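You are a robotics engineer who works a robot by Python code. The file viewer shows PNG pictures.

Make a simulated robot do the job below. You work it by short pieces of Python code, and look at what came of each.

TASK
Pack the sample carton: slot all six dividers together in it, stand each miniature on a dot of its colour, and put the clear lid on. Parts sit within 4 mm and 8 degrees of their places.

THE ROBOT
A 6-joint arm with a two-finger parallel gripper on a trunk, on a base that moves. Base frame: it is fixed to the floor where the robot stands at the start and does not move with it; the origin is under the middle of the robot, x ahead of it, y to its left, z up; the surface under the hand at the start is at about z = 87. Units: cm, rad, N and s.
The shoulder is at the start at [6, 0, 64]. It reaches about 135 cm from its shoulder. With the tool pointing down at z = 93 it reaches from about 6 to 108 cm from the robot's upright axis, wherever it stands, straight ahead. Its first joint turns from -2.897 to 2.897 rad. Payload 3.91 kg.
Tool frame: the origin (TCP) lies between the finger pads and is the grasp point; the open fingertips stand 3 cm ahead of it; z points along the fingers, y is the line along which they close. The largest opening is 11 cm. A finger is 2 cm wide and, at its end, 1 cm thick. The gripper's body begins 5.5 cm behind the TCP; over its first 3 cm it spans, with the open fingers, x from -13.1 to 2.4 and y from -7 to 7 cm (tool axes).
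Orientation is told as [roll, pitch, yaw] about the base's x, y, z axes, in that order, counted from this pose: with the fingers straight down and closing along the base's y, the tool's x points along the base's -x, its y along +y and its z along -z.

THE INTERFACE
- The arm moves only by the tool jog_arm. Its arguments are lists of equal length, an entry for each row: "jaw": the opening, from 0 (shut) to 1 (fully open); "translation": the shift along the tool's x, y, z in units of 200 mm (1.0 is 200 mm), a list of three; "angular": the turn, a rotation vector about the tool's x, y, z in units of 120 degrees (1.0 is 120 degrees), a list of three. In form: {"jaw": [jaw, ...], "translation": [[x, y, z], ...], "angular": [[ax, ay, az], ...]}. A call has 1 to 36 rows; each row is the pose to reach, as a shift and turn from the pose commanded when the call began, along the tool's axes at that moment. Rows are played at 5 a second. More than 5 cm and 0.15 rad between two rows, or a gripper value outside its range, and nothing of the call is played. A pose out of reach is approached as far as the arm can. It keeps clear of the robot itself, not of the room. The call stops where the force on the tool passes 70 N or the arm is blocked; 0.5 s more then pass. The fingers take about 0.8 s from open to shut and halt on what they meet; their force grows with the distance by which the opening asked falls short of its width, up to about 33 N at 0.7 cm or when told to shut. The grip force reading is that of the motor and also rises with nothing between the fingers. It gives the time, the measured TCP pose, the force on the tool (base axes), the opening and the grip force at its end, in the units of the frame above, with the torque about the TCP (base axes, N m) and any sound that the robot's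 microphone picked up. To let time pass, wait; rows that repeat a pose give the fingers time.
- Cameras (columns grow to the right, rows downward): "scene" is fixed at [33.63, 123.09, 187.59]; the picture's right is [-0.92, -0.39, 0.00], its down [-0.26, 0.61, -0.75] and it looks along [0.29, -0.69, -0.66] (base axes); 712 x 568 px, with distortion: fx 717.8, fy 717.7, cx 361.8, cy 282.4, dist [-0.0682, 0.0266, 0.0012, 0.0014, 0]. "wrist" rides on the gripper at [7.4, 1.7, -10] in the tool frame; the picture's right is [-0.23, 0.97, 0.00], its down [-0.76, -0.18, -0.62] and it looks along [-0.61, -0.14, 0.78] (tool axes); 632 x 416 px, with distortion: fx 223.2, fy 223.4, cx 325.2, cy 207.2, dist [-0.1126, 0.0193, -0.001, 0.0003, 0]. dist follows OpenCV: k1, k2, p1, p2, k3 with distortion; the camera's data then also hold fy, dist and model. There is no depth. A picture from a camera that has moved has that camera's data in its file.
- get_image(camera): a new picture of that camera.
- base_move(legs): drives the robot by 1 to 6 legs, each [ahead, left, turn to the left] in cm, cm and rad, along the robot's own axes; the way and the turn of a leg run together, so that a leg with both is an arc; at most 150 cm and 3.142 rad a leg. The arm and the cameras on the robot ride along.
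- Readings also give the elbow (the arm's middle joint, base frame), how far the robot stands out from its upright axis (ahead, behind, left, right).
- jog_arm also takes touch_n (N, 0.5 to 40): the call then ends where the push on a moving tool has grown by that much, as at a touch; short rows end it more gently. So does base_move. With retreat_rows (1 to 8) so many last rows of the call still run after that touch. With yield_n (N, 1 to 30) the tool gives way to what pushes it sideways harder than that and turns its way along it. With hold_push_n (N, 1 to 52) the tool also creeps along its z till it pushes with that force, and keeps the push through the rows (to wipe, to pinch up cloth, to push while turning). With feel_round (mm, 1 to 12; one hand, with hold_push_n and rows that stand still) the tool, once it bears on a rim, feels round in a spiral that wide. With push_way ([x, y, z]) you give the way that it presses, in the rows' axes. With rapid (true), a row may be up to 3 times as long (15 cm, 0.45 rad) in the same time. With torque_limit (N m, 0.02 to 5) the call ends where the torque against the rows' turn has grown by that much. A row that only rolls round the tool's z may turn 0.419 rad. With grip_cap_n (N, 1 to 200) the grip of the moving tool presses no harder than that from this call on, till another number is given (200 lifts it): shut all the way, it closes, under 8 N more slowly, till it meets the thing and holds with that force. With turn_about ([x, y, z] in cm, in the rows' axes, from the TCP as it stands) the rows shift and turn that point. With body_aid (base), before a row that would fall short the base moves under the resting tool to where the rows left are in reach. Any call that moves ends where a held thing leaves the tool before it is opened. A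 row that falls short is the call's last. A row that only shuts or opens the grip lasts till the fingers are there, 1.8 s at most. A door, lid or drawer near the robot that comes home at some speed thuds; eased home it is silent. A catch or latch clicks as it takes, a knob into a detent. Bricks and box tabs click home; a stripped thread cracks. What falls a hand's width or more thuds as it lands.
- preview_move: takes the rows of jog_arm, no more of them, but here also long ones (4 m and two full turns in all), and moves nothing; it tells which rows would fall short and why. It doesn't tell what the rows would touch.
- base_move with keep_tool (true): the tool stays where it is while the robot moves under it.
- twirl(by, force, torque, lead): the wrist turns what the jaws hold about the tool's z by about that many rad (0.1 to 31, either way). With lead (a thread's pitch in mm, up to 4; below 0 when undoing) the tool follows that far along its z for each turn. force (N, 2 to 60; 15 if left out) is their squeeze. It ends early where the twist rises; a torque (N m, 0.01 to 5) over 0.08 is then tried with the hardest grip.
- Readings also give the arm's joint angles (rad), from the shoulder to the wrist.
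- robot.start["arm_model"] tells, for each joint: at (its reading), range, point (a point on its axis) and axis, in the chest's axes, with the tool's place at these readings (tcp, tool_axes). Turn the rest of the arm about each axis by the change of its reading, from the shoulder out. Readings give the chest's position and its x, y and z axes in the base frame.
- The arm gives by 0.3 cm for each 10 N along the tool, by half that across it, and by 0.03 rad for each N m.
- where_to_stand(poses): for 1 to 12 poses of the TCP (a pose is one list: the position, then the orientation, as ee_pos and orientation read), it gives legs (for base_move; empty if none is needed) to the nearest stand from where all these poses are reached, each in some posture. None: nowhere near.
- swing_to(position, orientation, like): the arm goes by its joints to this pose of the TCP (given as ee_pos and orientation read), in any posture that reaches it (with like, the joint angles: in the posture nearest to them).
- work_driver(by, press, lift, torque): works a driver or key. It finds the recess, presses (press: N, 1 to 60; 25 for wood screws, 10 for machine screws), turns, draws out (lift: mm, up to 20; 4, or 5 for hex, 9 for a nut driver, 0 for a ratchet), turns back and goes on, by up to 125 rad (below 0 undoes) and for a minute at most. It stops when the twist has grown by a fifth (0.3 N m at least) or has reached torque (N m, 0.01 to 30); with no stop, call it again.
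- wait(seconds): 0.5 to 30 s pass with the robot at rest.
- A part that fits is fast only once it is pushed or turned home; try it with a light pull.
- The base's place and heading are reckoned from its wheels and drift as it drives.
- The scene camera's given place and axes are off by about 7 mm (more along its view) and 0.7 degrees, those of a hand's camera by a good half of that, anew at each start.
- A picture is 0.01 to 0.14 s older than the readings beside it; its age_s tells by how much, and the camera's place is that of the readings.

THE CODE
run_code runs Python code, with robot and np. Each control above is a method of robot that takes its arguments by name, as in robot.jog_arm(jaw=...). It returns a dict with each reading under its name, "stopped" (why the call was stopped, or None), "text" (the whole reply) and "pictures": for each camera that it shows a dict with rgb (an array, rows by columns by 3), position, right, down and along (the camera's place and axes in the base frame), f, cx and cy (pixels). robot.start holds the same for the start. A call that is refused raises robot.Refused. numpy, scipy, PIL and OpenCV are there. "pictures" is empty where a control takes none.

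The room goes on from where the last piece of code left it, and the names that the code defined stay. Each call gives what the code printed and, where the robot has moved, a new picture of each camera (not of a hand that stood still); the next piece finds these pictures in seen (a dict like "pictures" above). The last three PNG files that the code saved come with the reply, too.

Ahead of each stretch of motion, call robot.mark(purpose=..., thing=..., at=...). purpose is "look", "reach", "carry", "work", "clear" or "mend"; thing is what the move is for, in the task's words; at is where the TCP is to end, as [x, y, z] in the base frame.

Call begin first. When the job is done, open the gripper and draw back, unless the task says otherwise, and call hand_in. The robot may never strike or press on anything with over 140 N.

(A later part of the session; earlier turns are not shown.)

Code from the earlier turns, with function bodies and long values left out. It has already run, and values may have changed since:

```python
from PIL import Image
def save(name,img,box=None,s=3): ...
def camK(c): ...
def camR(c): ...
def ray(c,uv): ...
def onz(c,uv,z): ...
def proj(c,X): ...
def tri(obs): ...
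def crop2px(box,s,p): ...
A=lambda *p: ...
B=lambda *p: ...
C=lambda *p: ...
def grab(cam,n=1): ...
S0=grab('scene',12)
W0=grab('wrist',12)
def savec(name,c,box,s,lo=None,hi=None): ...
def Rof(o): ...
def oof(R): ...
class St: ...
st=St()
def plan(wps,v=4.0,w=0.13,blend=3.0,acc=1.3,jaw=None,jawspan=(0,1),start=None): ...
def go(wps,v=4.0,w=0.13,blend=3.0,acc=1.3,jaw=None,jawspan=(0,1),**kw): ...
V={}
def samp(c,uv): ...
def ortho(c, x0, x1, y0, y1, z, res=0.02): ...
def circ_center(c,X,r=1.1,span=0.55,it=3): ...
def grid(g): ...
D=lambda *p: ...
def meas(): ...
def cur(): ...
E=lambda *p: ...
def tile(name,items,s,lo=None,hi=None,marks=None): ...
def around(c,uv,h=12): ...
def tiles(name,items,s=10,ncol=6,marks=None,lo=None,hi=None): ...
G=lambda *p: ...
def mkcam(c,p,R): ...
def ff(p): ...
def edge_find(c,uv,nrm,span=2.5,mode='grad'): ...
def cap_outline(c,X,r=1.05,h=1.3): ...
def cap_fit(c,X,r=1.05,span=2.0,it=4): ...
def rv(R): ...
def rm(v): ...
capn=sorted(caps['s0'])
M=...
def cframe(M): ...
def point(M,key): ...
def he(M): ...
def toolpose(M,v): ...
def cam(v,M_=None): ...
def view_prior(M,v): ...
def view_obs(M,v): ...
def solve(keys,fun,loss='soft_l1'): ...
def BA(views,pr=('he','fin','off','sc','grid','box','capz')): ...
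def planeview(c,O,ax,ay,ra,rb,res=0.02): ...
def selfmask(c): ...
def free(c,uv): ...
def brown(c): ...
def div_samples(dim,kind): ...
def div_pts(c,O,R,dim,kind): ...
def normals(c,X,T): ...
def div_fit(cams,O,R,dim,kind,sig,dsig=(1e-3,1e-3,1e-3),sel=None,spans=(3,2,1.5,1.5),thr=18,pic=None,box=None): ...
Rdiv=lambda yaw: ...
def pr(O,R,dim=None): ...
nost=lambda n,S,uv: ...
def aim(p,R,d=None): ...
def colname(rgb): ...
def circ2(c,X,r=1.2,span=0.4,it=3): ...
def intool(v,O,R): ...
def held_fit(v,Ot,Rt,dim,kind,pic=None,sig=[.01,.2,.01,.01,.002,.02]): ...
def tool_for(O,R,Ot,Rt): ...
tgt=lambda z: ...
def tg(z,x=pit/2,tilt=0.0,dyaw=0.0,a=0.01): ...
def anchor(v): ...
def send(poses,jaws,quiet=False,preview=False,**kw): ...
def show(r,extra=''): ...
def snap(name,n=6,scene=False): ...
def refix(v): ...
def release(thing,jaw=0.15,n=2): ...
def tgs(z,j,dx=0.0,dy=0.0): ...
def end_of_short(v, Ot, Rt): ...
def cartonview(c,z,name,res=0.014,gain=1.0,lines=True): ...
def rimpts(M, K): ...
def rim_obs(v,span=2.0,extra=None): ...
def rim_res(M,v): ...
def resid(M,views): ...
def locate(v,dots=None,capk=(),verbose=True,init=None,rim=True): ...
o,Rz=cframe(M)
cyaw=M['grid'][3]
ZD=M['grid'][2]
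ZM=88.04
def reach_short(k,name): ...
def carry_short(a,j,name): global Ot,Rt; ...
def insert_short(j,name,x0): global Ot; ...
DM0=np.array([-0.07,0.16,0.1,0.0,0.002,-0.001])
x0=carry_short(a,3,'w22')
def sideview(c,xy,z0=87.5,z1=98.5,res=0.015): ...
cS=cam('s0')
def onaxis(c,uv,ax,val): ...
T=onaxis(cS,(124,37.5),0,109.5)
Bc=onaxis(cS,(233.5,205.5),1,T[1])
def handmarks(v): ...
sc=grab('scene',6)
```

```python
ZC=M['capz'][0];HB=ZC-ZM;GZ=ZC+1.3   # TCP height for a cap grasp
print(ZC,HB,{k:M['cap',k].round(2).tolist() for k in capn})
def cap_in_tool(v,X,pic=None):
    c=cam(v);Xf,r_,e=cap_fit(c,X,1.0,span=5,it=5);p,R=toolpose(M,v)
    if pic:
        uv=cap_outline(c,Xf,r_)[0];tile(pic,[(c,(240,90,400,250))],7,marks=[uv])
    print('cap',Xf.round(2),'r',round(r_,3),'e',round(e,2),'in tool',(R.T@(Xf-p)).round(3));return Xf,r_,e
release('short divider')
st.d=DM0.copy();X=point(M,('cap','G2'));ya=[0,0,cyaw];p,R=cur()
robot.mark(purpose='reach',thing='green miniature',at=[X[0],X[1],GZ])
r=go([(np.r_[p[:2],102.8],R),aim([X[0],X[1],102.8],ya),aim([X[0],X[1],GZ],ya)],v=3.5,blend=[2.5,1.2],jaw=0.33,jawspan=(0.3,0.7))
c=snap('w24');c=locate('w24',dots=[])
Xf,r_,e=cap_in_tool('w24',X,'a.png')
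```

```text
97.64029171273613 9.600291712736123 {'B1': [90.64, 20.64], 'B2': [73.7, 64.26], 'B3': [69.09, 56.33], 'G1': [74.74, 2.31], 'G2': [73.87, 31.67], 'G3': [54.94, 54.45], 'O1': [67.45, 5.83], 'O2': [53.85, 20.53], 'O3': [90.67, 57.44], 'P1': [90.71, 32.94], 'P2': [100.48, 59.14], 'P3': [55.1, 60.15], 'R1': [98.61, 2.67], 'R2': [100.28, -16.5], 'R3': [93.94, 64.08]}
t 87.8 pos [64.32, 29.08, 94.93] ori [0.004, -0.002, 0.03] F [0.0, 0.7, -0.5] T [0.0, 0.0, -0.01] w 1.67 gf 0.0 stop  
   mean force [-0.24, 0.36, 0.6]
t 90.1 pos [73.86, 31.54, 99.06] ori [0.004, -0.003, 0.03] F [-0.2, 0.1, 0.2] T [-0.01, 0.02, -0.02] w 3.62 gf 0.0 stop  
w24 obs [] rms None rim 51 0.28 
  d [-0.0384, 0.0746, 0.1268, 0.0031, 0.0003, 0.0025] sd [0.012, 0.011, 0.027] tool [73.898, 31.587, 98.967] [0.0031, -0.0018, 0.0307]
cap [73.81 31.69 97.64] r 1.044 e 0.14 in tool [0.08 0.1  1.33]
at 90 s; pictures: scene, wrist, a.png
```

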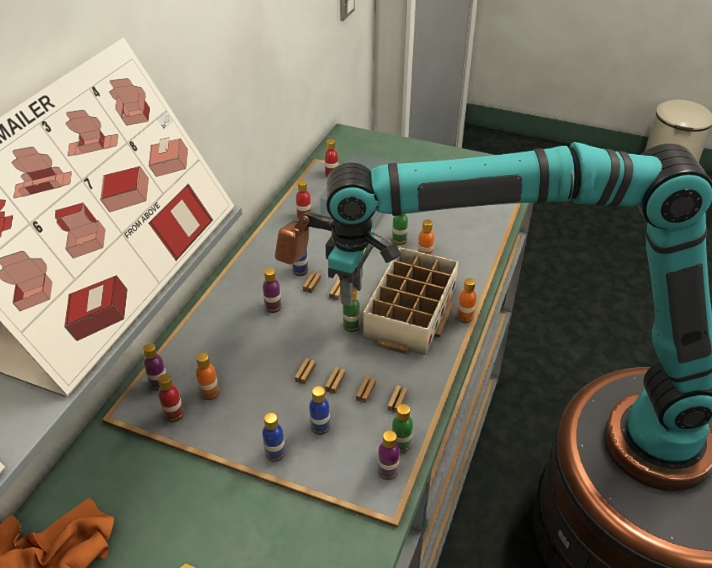

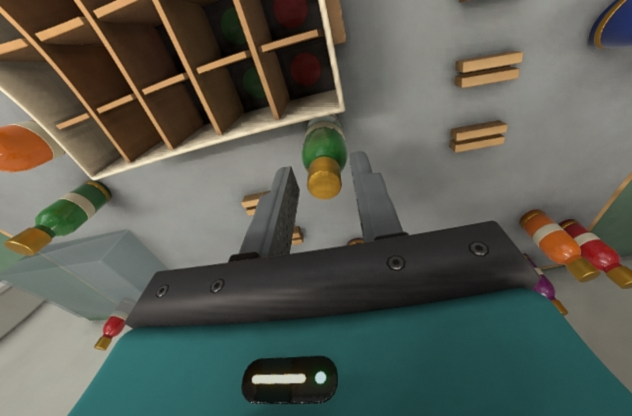

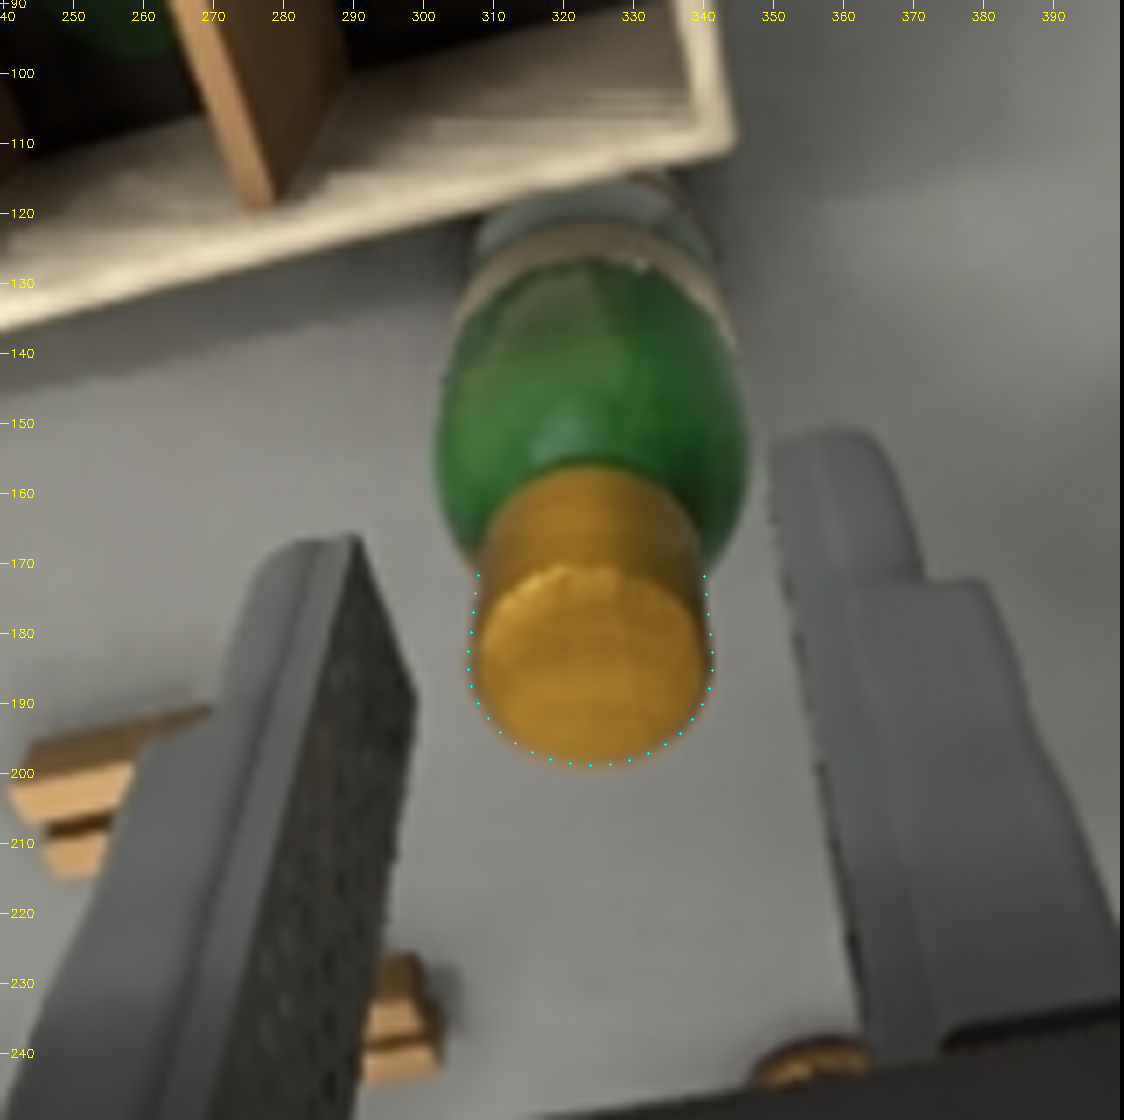

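```python
def cell(i,j): return point(M,('dot',(i,j)))
def bot_target(i,j,zb,Rtool):
    # tool pose that puts the bottle's foot at height zb over the dot
    return np.r_[cell(i,j)[:2],zb]-Rtool@st.foot,Rtool
p,R=toolpose(M,'w24');q=R.T@(Xf-p)
pc,Rc=cur()
r=send([(pc+Rc@[0,q[1],0],Rc)]*4,[0]*4,grip_cap_n=5)
c=snap('w25')
st.foot=np.array([q[0]-0.05,0,q[2]])+R.T@[0,0,-HB];print(st.foot)
assert 1.6<r['gripper_width']<2.3
Rg=Rof([0,0,cyaw])
robot.mark(purpose='carry',thing='green miniature',at=bot_target(2,3,ZD,Rg)[0].tolist())
pc,Rc=cur()
r=go([(np.r_[pc[:2],107.6],Rc),aim(*bot_target(2,3,96.6,Rg)),aim(*bot_target(2,3,95.2,Rg))],v=3,blend=[1.0,1.0])
c=snap('w26');c=locate('w26',dots=[])
def bottle_marks(c,foot,axis):
    u=np.cross(axis,[0.3,1,0]);u/=np.linalg.norm(u);w_=np.cross(axis,u);th=np.linspace(0,2*np.pi,36,endpoint=False);out=[]
    for h,rr in((0.0,1.65),(3.8,1.7),(7.8,1.05),(9.6,1.05)):
        out.append(proj(c,foot+axis*h+rr*(np.cos(th)[:,None]*u+np.sin(th)[:,None]*w_)))
    return np.vstack(out)
def cell_marks(c,i,j):
    t=np.linspace(-1.9,1.9,14);P_=np.vstack([np.c_[t,0*t+s] for s in(-1.9,1.9)]+[np.c_[0*t+s,t] for s in(-1.9,1.9)])
    return proj(c,np.r_[cell(i,j)[:2],94.45]+np.c_[P_,0*P_[:,0]]@Rz.T)
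st.axis=toolpose(M,'w24')[1].T@[0,0,1]
p,R=toolpose(M,'w26');print('foot in cell',Rz.T@(p+R@st.foot-cell(2,3)),'axis',R@st.axis)
tile('a.png',[(c,(260,80,390,220)),(c,(260,80,390,220))],6,marks=[np.vstack([bottle_marks(c,p+R@st.foot,R@st.axis),cell_marks(c,2,3)]),[]])
cap_in_tool('w26',p+R@(st.foot+st.axis*HB))
```

```text
t 91.5 pos [73.83, 31.68, 99.01] ori [0.001, 0.001, 0.032] F [0.0, 0.4, 2.7] T [0.0, -0.08, 0.01] w 2.06 gf 9.1 stop  
   mean force [-0.04, -0.11, -0.13]
[ 0.05 -0.03 10.93]
t 93.6 pos [68.47, 27.23, 106.09] ori [-0.005, 0.002, 0.022] F [0.2, 0.1, -2.2] T [0.04, 0.01, 0.0] w 2.04 gf 6.7 stop  
w26 obs [] rms None rim 80 0.2 
  d [-0.0508, 0.1612, 0.131, -0.0001, 0.0018, -0.0031] sd [0.018, 0.021, 0.018] tool [68.488, 27.291, 106.131] [-0.0032, 0.0015, 0.0216]
foot in cell [-0.03  0.05  6.11] axis [0.   0.01 1.  ]
cap [ 68.52  27.29 104.8 ] r 0.942 e 0.41 in tool [-0.03 -0.    1.33]
at 94 s; pictures: scene, wrist, a.png
```

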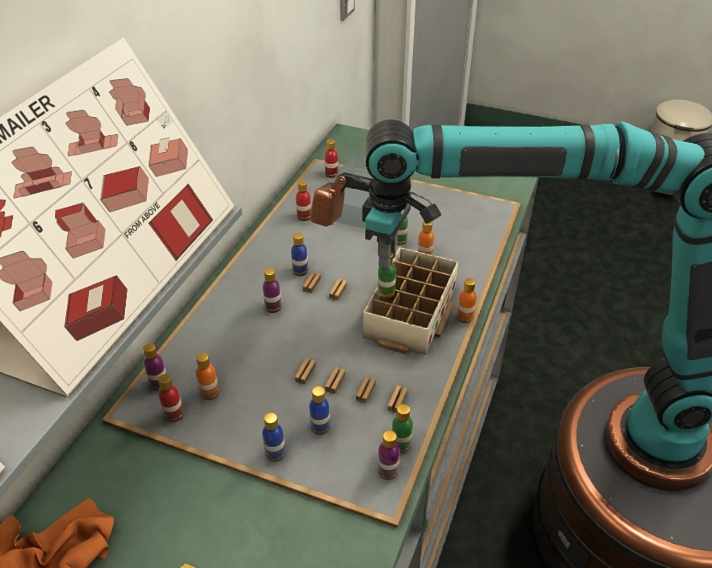

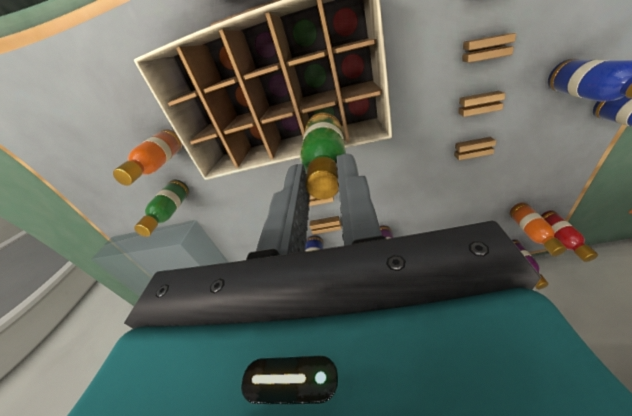

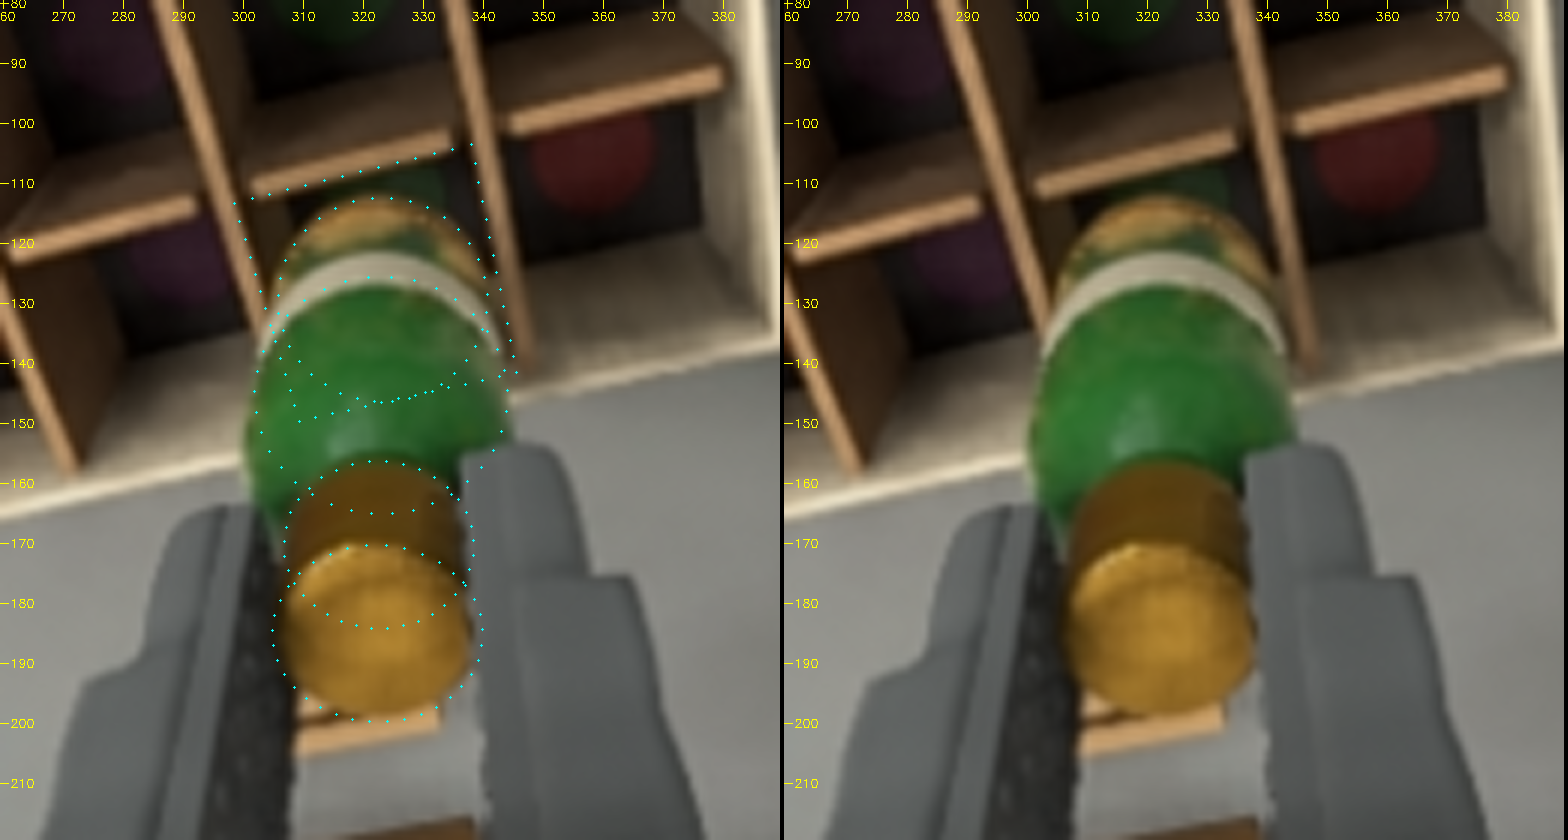

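```python
st.d[3:]=0.5*(st.d[3:]+DM0[3:])
zs=list(np.arange(94.85,89.6,-0.48))+[89.6,89.4]
ps=[aim(*bot_target(2,3,z,Rg)) for z in zs]
r=send(ps,[0]*len(ps),touch_n=4)
if r['stopped'] is None:
    zs=[89.2,89.0,88.8,88.6,88.5,88.5,88.5]
    ps=[aim(*bot_target(2,3,z,Rg)) for z in zs]
    r=send(ps,[0]*len(ps),grip_cap_n=3)
c=snap('w27');c=locate('w27',dots=[])
p,R=toolpose(M,'w27');print('foot in cell',Rz.T@(p+R@st.foot-cell(2,3)),'axis',R@st.axis)
tile('a.png',[(c,(260,80,390,220)),(V['w26'],(260,80,390,220))],6,marks=[np.vstack([bottle_marks(c,p+R@st.foot,R@st.axis),cell_marks(c,2,3)]),[]])
```

```text
t 96.7 pos [68.45, 27.24, 100.45] ori [-0.004, 0.002, 0.03] F [-0.2, 0.2, -1.6] T [0.03, -0.03, -0.03] w 2.04 gf 6.7 stop  
t 98.3 pos [68.4, 27.12, 99.82] ori [-0.003, 0.001, 0.029] F [0.3, -1.0, 5.9] T [-0.01, 0.02, 0.01] w 2.07 gf 4.4 stop  
   mean force [0.11, -1.23, 6.47]
w27 obs [] rms None rim 69 0.34 
  d [-0.1223, 0.0874, 0.4864, -0.0041, 0.0039, 0.001] sd [0.013, 0.014, 0.015] tool [68.429, 27.131, 99.783] [-0.004, 0.0021, 0.0303]
foot in cell [-0.1  -0.12 -0.24] axis [0.   0.01 1.  ]
at 98 s; pictures: scene, wrist, a.png
```

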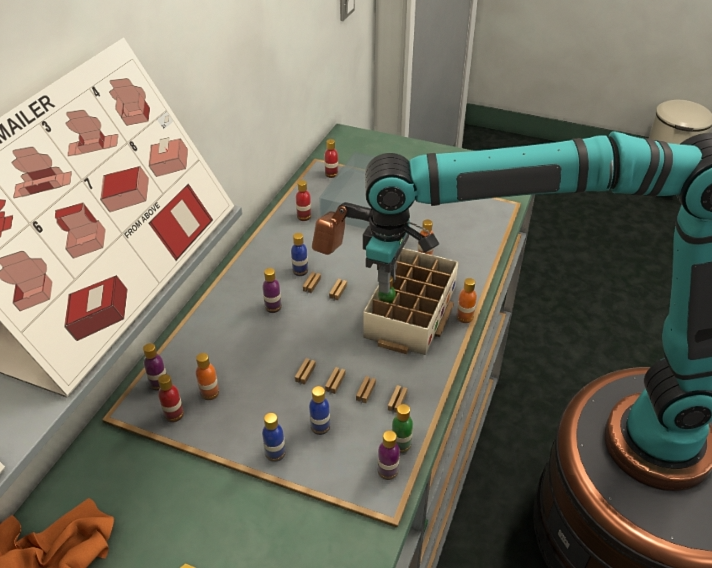

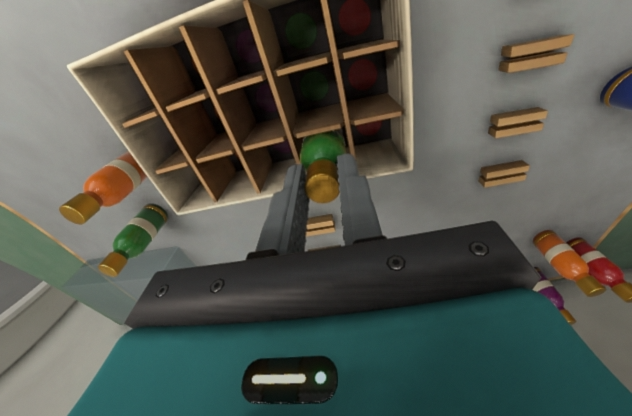

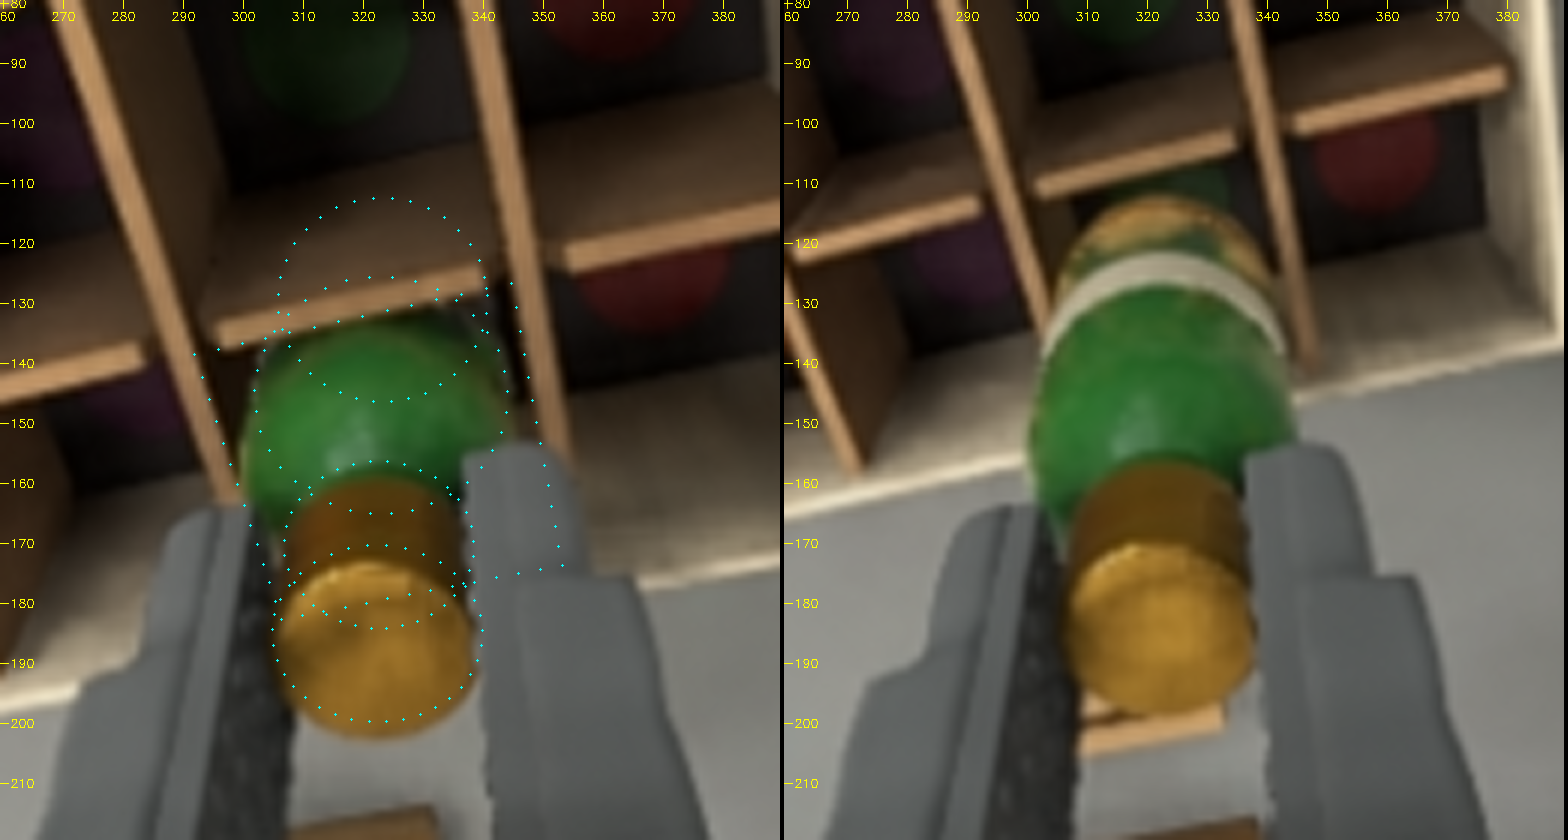

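```python
t_,Rh_=he(M);ct=mkcam(W0,t_,Rh_)
for nm,uv in(('tip inner',(336.5,155)),('tip outer',(353,155)),('step inner',(343,176)),('step mid',(357.5,175.5)),('step outer',(364.5,176)),('up outer',(372,207)),('base outer',(381,238))):
    print(nm,onaxis(ct,uv,0,1.0))
placed={(2,3):'G2'};loose=set(capn)-{'G2'}
def obstacles(skip=None):
    ob=[(M['cap',k],ZC) for k in loose if k!=skip]+[(cell(*ij)[:2],ZD+HB) for ij in placed]
    return ob
def path_top(a,b,rad,skip=None):
    # highest thing under the straight way from a to b
    z=ZM+1.2;a=np.array(a[:2]);b=np.array(b[:2]);t=np.linspace(0,1,60)[:,None];Pp=a+(b-a)*t
    for xy,zt in obstacles(skip):
        if np.linalg.norm(Pp-xy,axis=1).min()<rad+1.7: z=max(z,zt)
    L=(Pp-o[:2])@Rz[:2,:2]
    if ((np.abs(L[:,0])<6.4+rad)&(np.abs(L[:,1])<10.5+rad)).any(): z=max(z,94.85)
    return z
def reach_bottle(k,name,yaw=None,colour='',via=None,zt=None):
    yaw=cyaw if yaw is None else yaw
    X=point(M,('cap',k));ya=[0,0,yaw];p,R=cur();st.d=DM0.copy()
    zt=max(ZD+HB,ZC)+3+1.3 if zt is None else zt
    robot.mark(purpose='reach',thing=colour+' miniature',at=[X[0],X[1],GZ])
    wp=[(np.r_[p[:2],zt+0.3],R)]+(via or [])+[aim([X[0],X[1],zt],ya),aim([X[0],X[1],GZ],ya)]
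    r=go(wp,v=4.2,w=0.135,blend=[1.2]+[6]*len(via or [])+[1.5],jaw=0.34,jawspan=(0.2,0.6),grip_cap_n=200)
    c=snap(name);c=locate(name,dots=[],rim=np.linalg.norm(X[:2]-o[:2])<22,verbose=False)
    Xf,r_,e=cap_in_tool(name,X,'a.png')
    assert abs(r_-1.045)<0.06 and e<0.4
    return Xf
def grip_bottle(name,Xf):
    p,R=toolpose(M,name);d=Xf[:2]-cam(name)['position'][:2];Xf=Xf+np.r_[0.05*d/np.linalg.norm(d),0];q=R.T@(Xf-p);pc,Rc=cur()
    assert abs(q[0])<0.5 and abs(q[1])<0.6
    sx=q[0] if abs(q[0])>0.15 else 0
    r=send([(pc+Rc@[sx,q[1],0],Rc)]*3,[0.22,0.135,0.135])
    st.axis=R.T@[0,0,1];st.foot=np.array([q[0]-sx,0,q[2]])-HB*st.axis
    assert 1.7<r['gripper_width']<2.3 and r['grasp_force']>8
def carry_bottle(k,i,j,name,colour='',Rg=None,via=None):
    Rg=Rof([0,0,cyaw]) if Rg is None else Rg;st.Rg=Rg;loose.discard(k);pc,Rc=cur();st.d=DM0.copy()
    zb=path_top(pc,cell(i,j),2.2)+1.3;tp=bot_target(i,j,zb,Rg)
    robot.mark(purpose='carry',thing=colour+' miniature',at=bot_target(i,j,ZD,Rg)[0].tolist())
    wp=[(np.r_[pc[:2],tp[0][2]],Rc)] if via is None else via
    r=go(wp+[aim(*tp),aim(*bot_target(i,j,95.2,Rg))],v=4.0,w=0.135,blend=[1.5]*len(wp)+[1.2])
    c=snap(name);c=locate(name,dots=[])
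    p,R=toolpose(M,name);f=Rz.T@(p+R@st.foot-cell(i,j));print('foot in cell',f,'axis',(R@st.axis).round(3).tolist())
    u=proj(c,p+R@(st.foot+4*st.axis)).astype(int);b=(u[0]-65,max(u[1]-65,0),u[0]+65,u[1]+75)
    tile('b.png',[(c,b),(c,b)],5,marks=[np.vstack([bottle_marks(c,p+R@st.foot,R@st.axis),cell_marks(c,i,j)]),[]])
    return f
def insert_bottle(k,i,j,name):
    st.d[3:]=0.5*(st.d[3:]+DM0[3:])
    zs=list(np.arange(94.85,89.9,-0.48))+[89.62,89.36,89.18,89.04,88.92,88.8]
    ps=[aim(*bot_target(i,j,z,st.Rg)) for z in zs]
    r=send(ps,[st.jaw]*len(ps),touch_n=3.5)
    c=snap(name);c=locate(name,dots=[],verbose=False)
    if not st.exact: refix(name)
    p,R=toolpose(M,name);f=Rz.T@(p+R@st.foot-cell(i,j));print('seated: foot in cell',f,'d',st.d.round(3).tolist())
    assert f[2]<0.3,'not down'
    placed[i,j]=k
    return f
release('green miniature',0.255)
Xf=reach_bottle('G3','w28',colour='green')
```

```text
tip inner [1.   1.12 3.03]
tip outer [1.   2.13 2.56]
step inner [1.   1.37 0.36]
step mid [1.   2.12 0.13]
step outer [ 1.    2.46 -0.05]
up outer [ 1.    2.43 -2.58]
base outer [ 1.    2.47 -4.38]
t 99.5 pos [68.38, 27.13, 99.78] ori [-0.008, 0.004, 0.032] F [1.1, -0.2, -0.3] T [-0.01, 0.01, 0.01] w 2.73 gf 0.1 stop  
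   mean force [-0.05, -0.1, -0.35]
t 102.4 pos [54.87, 54.29, 99.06] ori [0.002, 0.006, 0.031] F [-0.5, -0.6, -0.2] T [-0.02, -0.04, 0.02] w 3.78 gf 0.0 stop  
cap [54.94 54.41 97.64] r 0.996 e 0.24 in tool [-0.03 -0.    1.36]
at 102 s; pictures: scene, wrist, a.png
```

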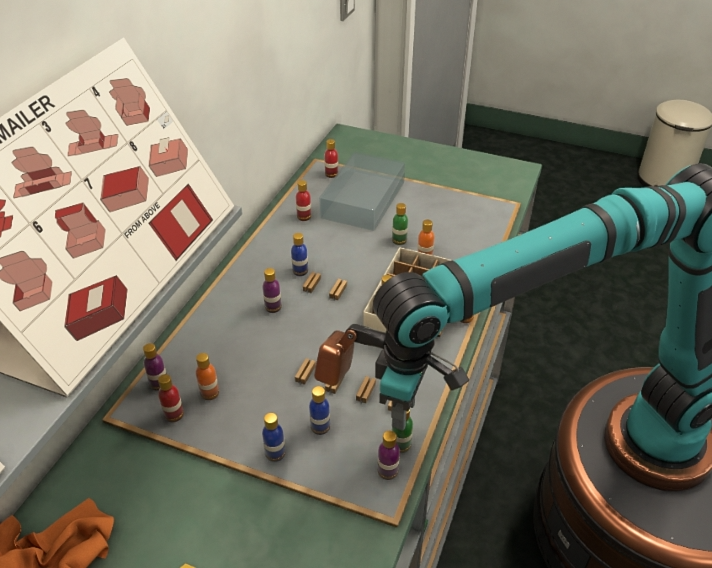

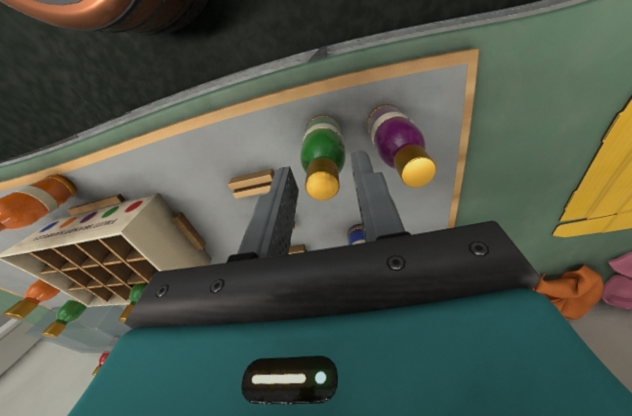

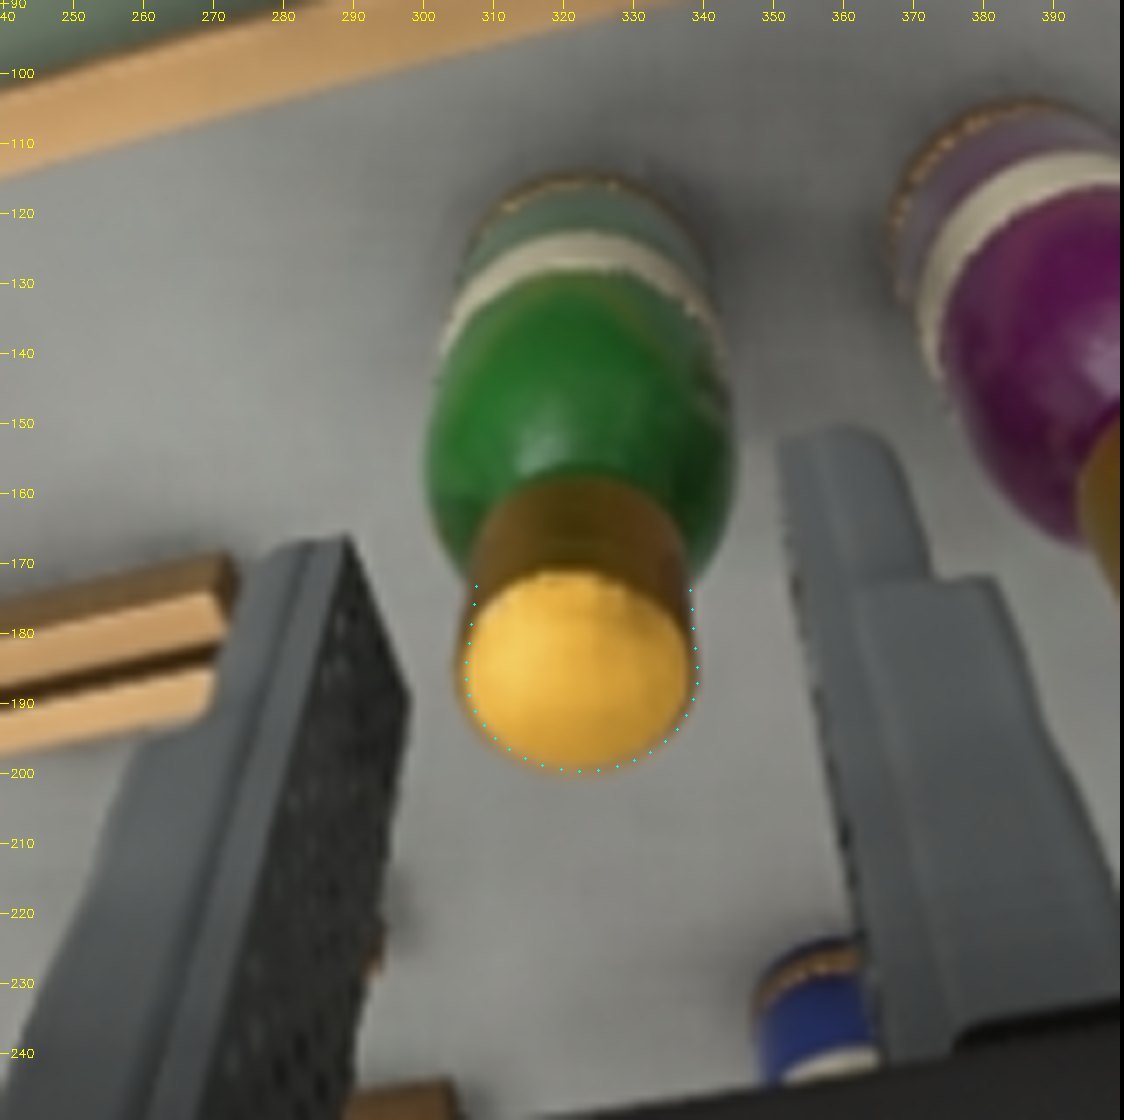

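```python
nview=[28]
def nv(): nview[0]+=1;return 'w%d'%nview[0]
tile('c.png',[(cam('w28'),(0,180,200,330))],7)
grip_bottle('w28',Xf)
f=carry_bottle('G3',1,3,nv(),'green')
```

```text
t 104.2 pos [54.88, 54.28, 99.02] ori [0.001, 0.0, 0.032] F [-0.1, 0.3, -0.5] T [-0.01, 0.03, 0.0] w 2.02 gf 19.6 stop  
   mean force [0.18, 0.09, -0.12]
t 107.3 pos [64.13, 26.92, 106.1] ori [0.001, 0.0, 0.032] F [0.3, 0.5, -0.6] T [0.01, -0.01, 0.02] w 2.02 gf 19.5 stop  
w29 obs [] rms None rim 81 0.14 
  d [-0.1946, 0.1502, 0.1036, 0.0006, 0.0028, 0.0028] sd [0.016, 0.02, 0.019] tool [64.105, 27.062, 106.163] [0.0007, 0.0008, 0.031]
foot in cell [-0.13  0.    6.11] axis [-0.004, 0.001, 1.0]
at 107 s; pictures: scene, wrist, c.png, b.png
```

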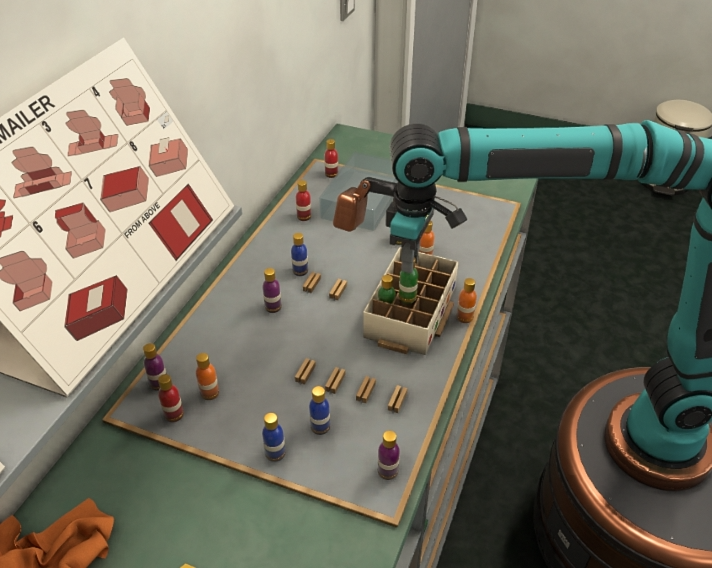

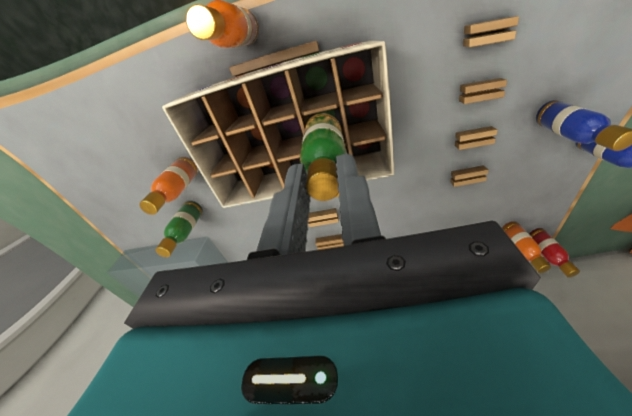

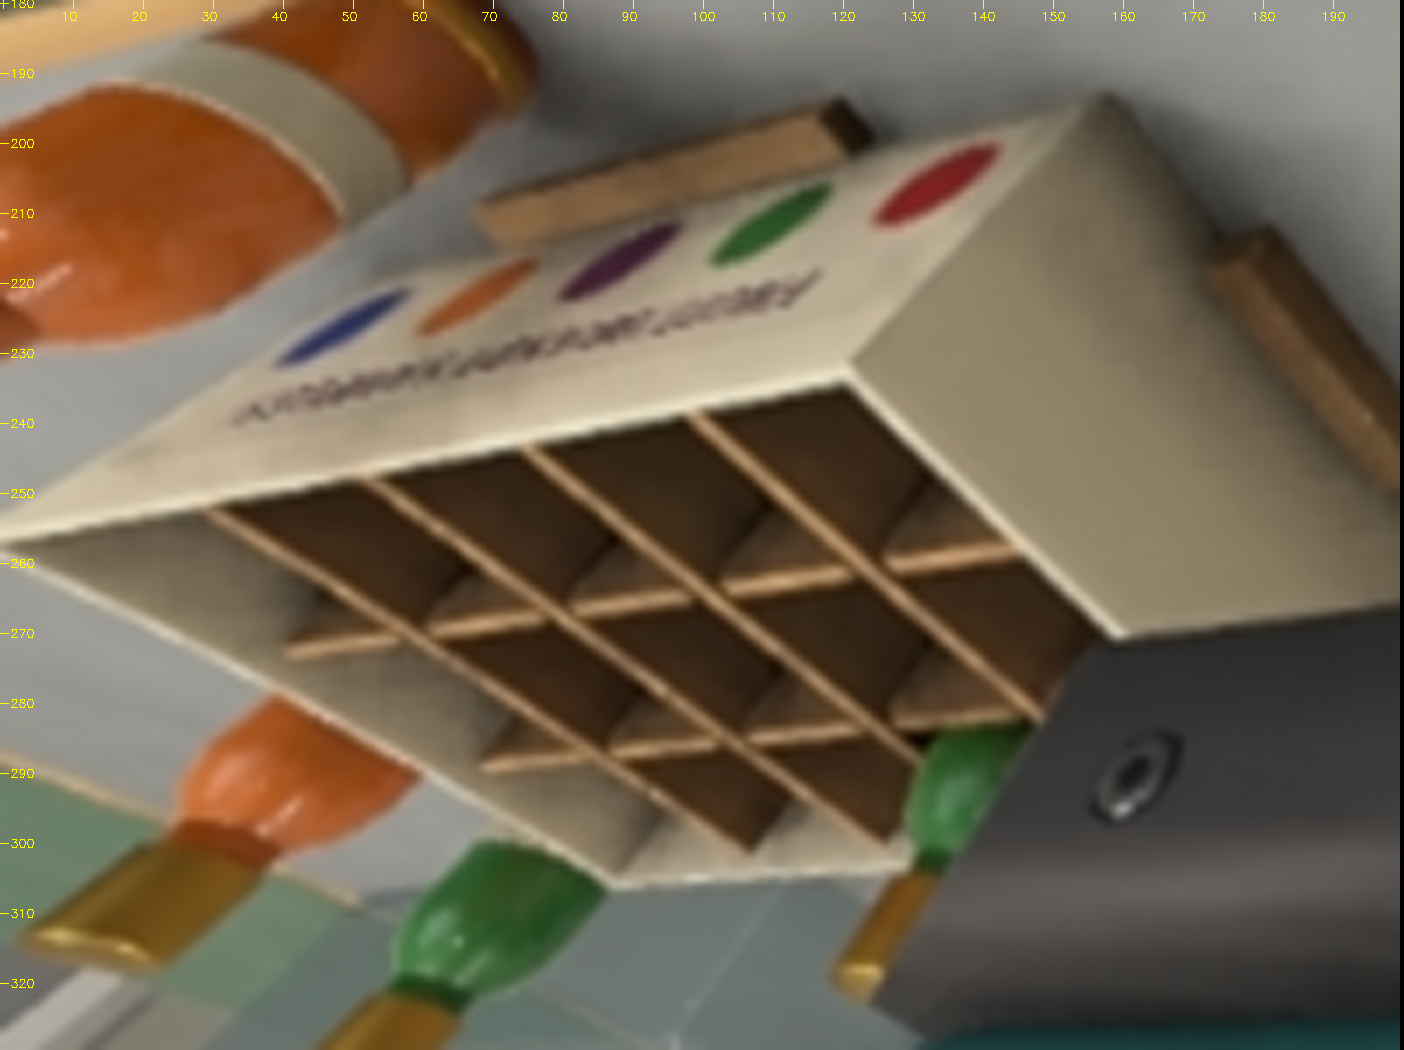

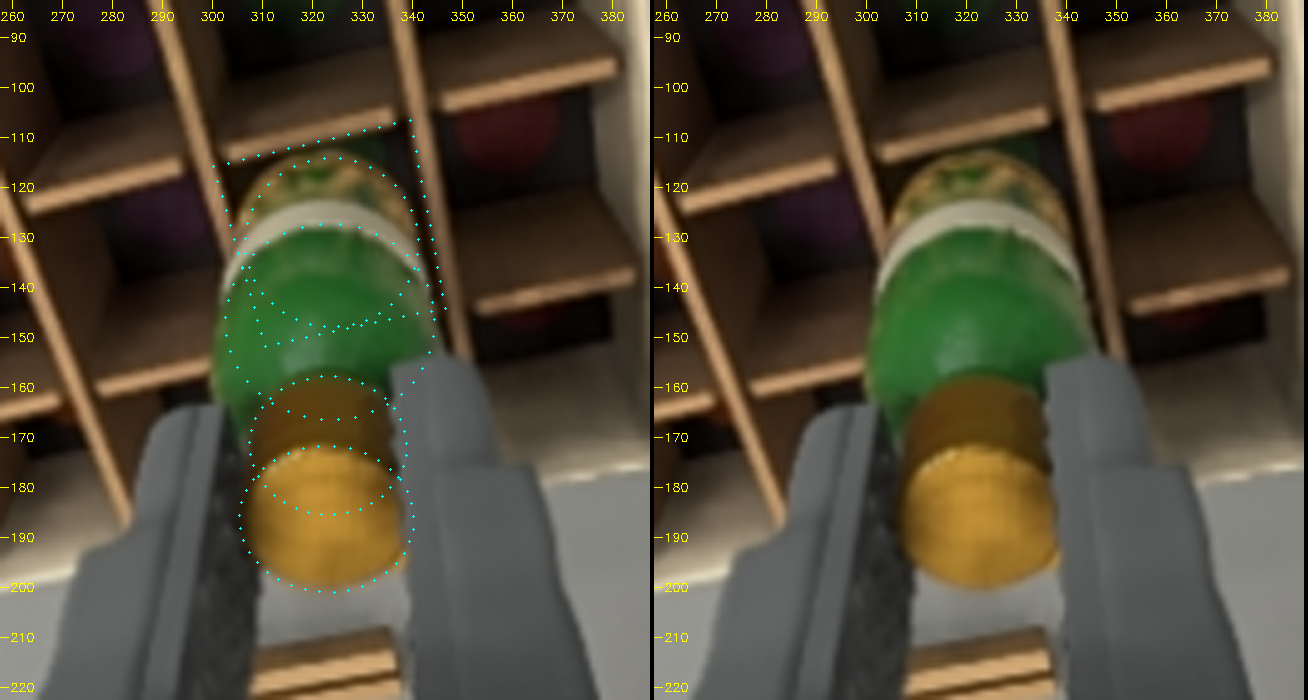

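```python
insert_bottle('G3',1,3,nv())
release('green miniature',0.255)
DM0=np.array([-0.12,0.15,0.1,0.0,0.002,0.0])
v=nv();Xf=reach_bottle('P3',v,colour='purple');grip_bottle(v,Xf)
f=carry_bottle('P3',1,2,nv(),'purple')
```

```text
t 111.3 pos [64.22, 27.13, 100.14] ori [0.001, 0.0, 0.032] F [-0.7, 0.3, -1.0] T [0.02, -0.01, 0.01] w 2.02 gf 19.6 stop stopped in row 17: the force on the tool changed by as much as was asked; the commanded po 
seated: foot in cell [0.09 0.1  0.09] d [-0.091, 0.246, 0.091, 0.001, 0.004, 0.005]
t 111.8 pos [64.26, 26.98, 100.22] ori [0.002, 0.0, 0.023] F [0.0, -0.9, 0.6] T [0.03, -0.01, 0.03] w 2.76 gf 0.1 stop  
   mean force [0.0, -0.22, -0.08]
t 115.0 pos [55.11, 60.19, 98.87] ori [-0.003, 0.002, 0.029] F [-0.4, -0.8, 0.2] T [-0.01, 0.01, 0.0] w 3.68 gf 0.0 stop  
cap [55.06 60.15 97.64] r 1.018 e 0.4 in tool [ 0.1  -0.04  1.24]
t 116.4 pos [55.08, 60.14, 98.92] ori [-0.001, 0.0, 0.028] F [0.0, -0.3, -0.2] T [0.01, 0.03, -0.05] w 2.01 gf 19.2 stop  
   mean force [0.28, 0.1, -0.16]
t 120.1 pos [64.47, 22.84, 106.13] ori [-0.001, 0.0, 0.028] F [-0.3, 0.3, -1.2] T [-0.04, 0.0, 0.01] w 2.01 gf 19.5 stop  
w32 obs [] rms None rim 74 0.13 
  d [-0.1016, 0.1454, 0.1453, -0.0013, 0.0035, 0.0008] sd [0.016, 0.021, 0.015] tool [64.508, 22.942, 106.083] [-0.0012, 0.0015, 0.028]
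foot in cell [ 0.   -0.02  6.15] axis [-0.001, -0.001, 1.0]
at 120 s; pictures: scene, wrist, a.png, b.png
```

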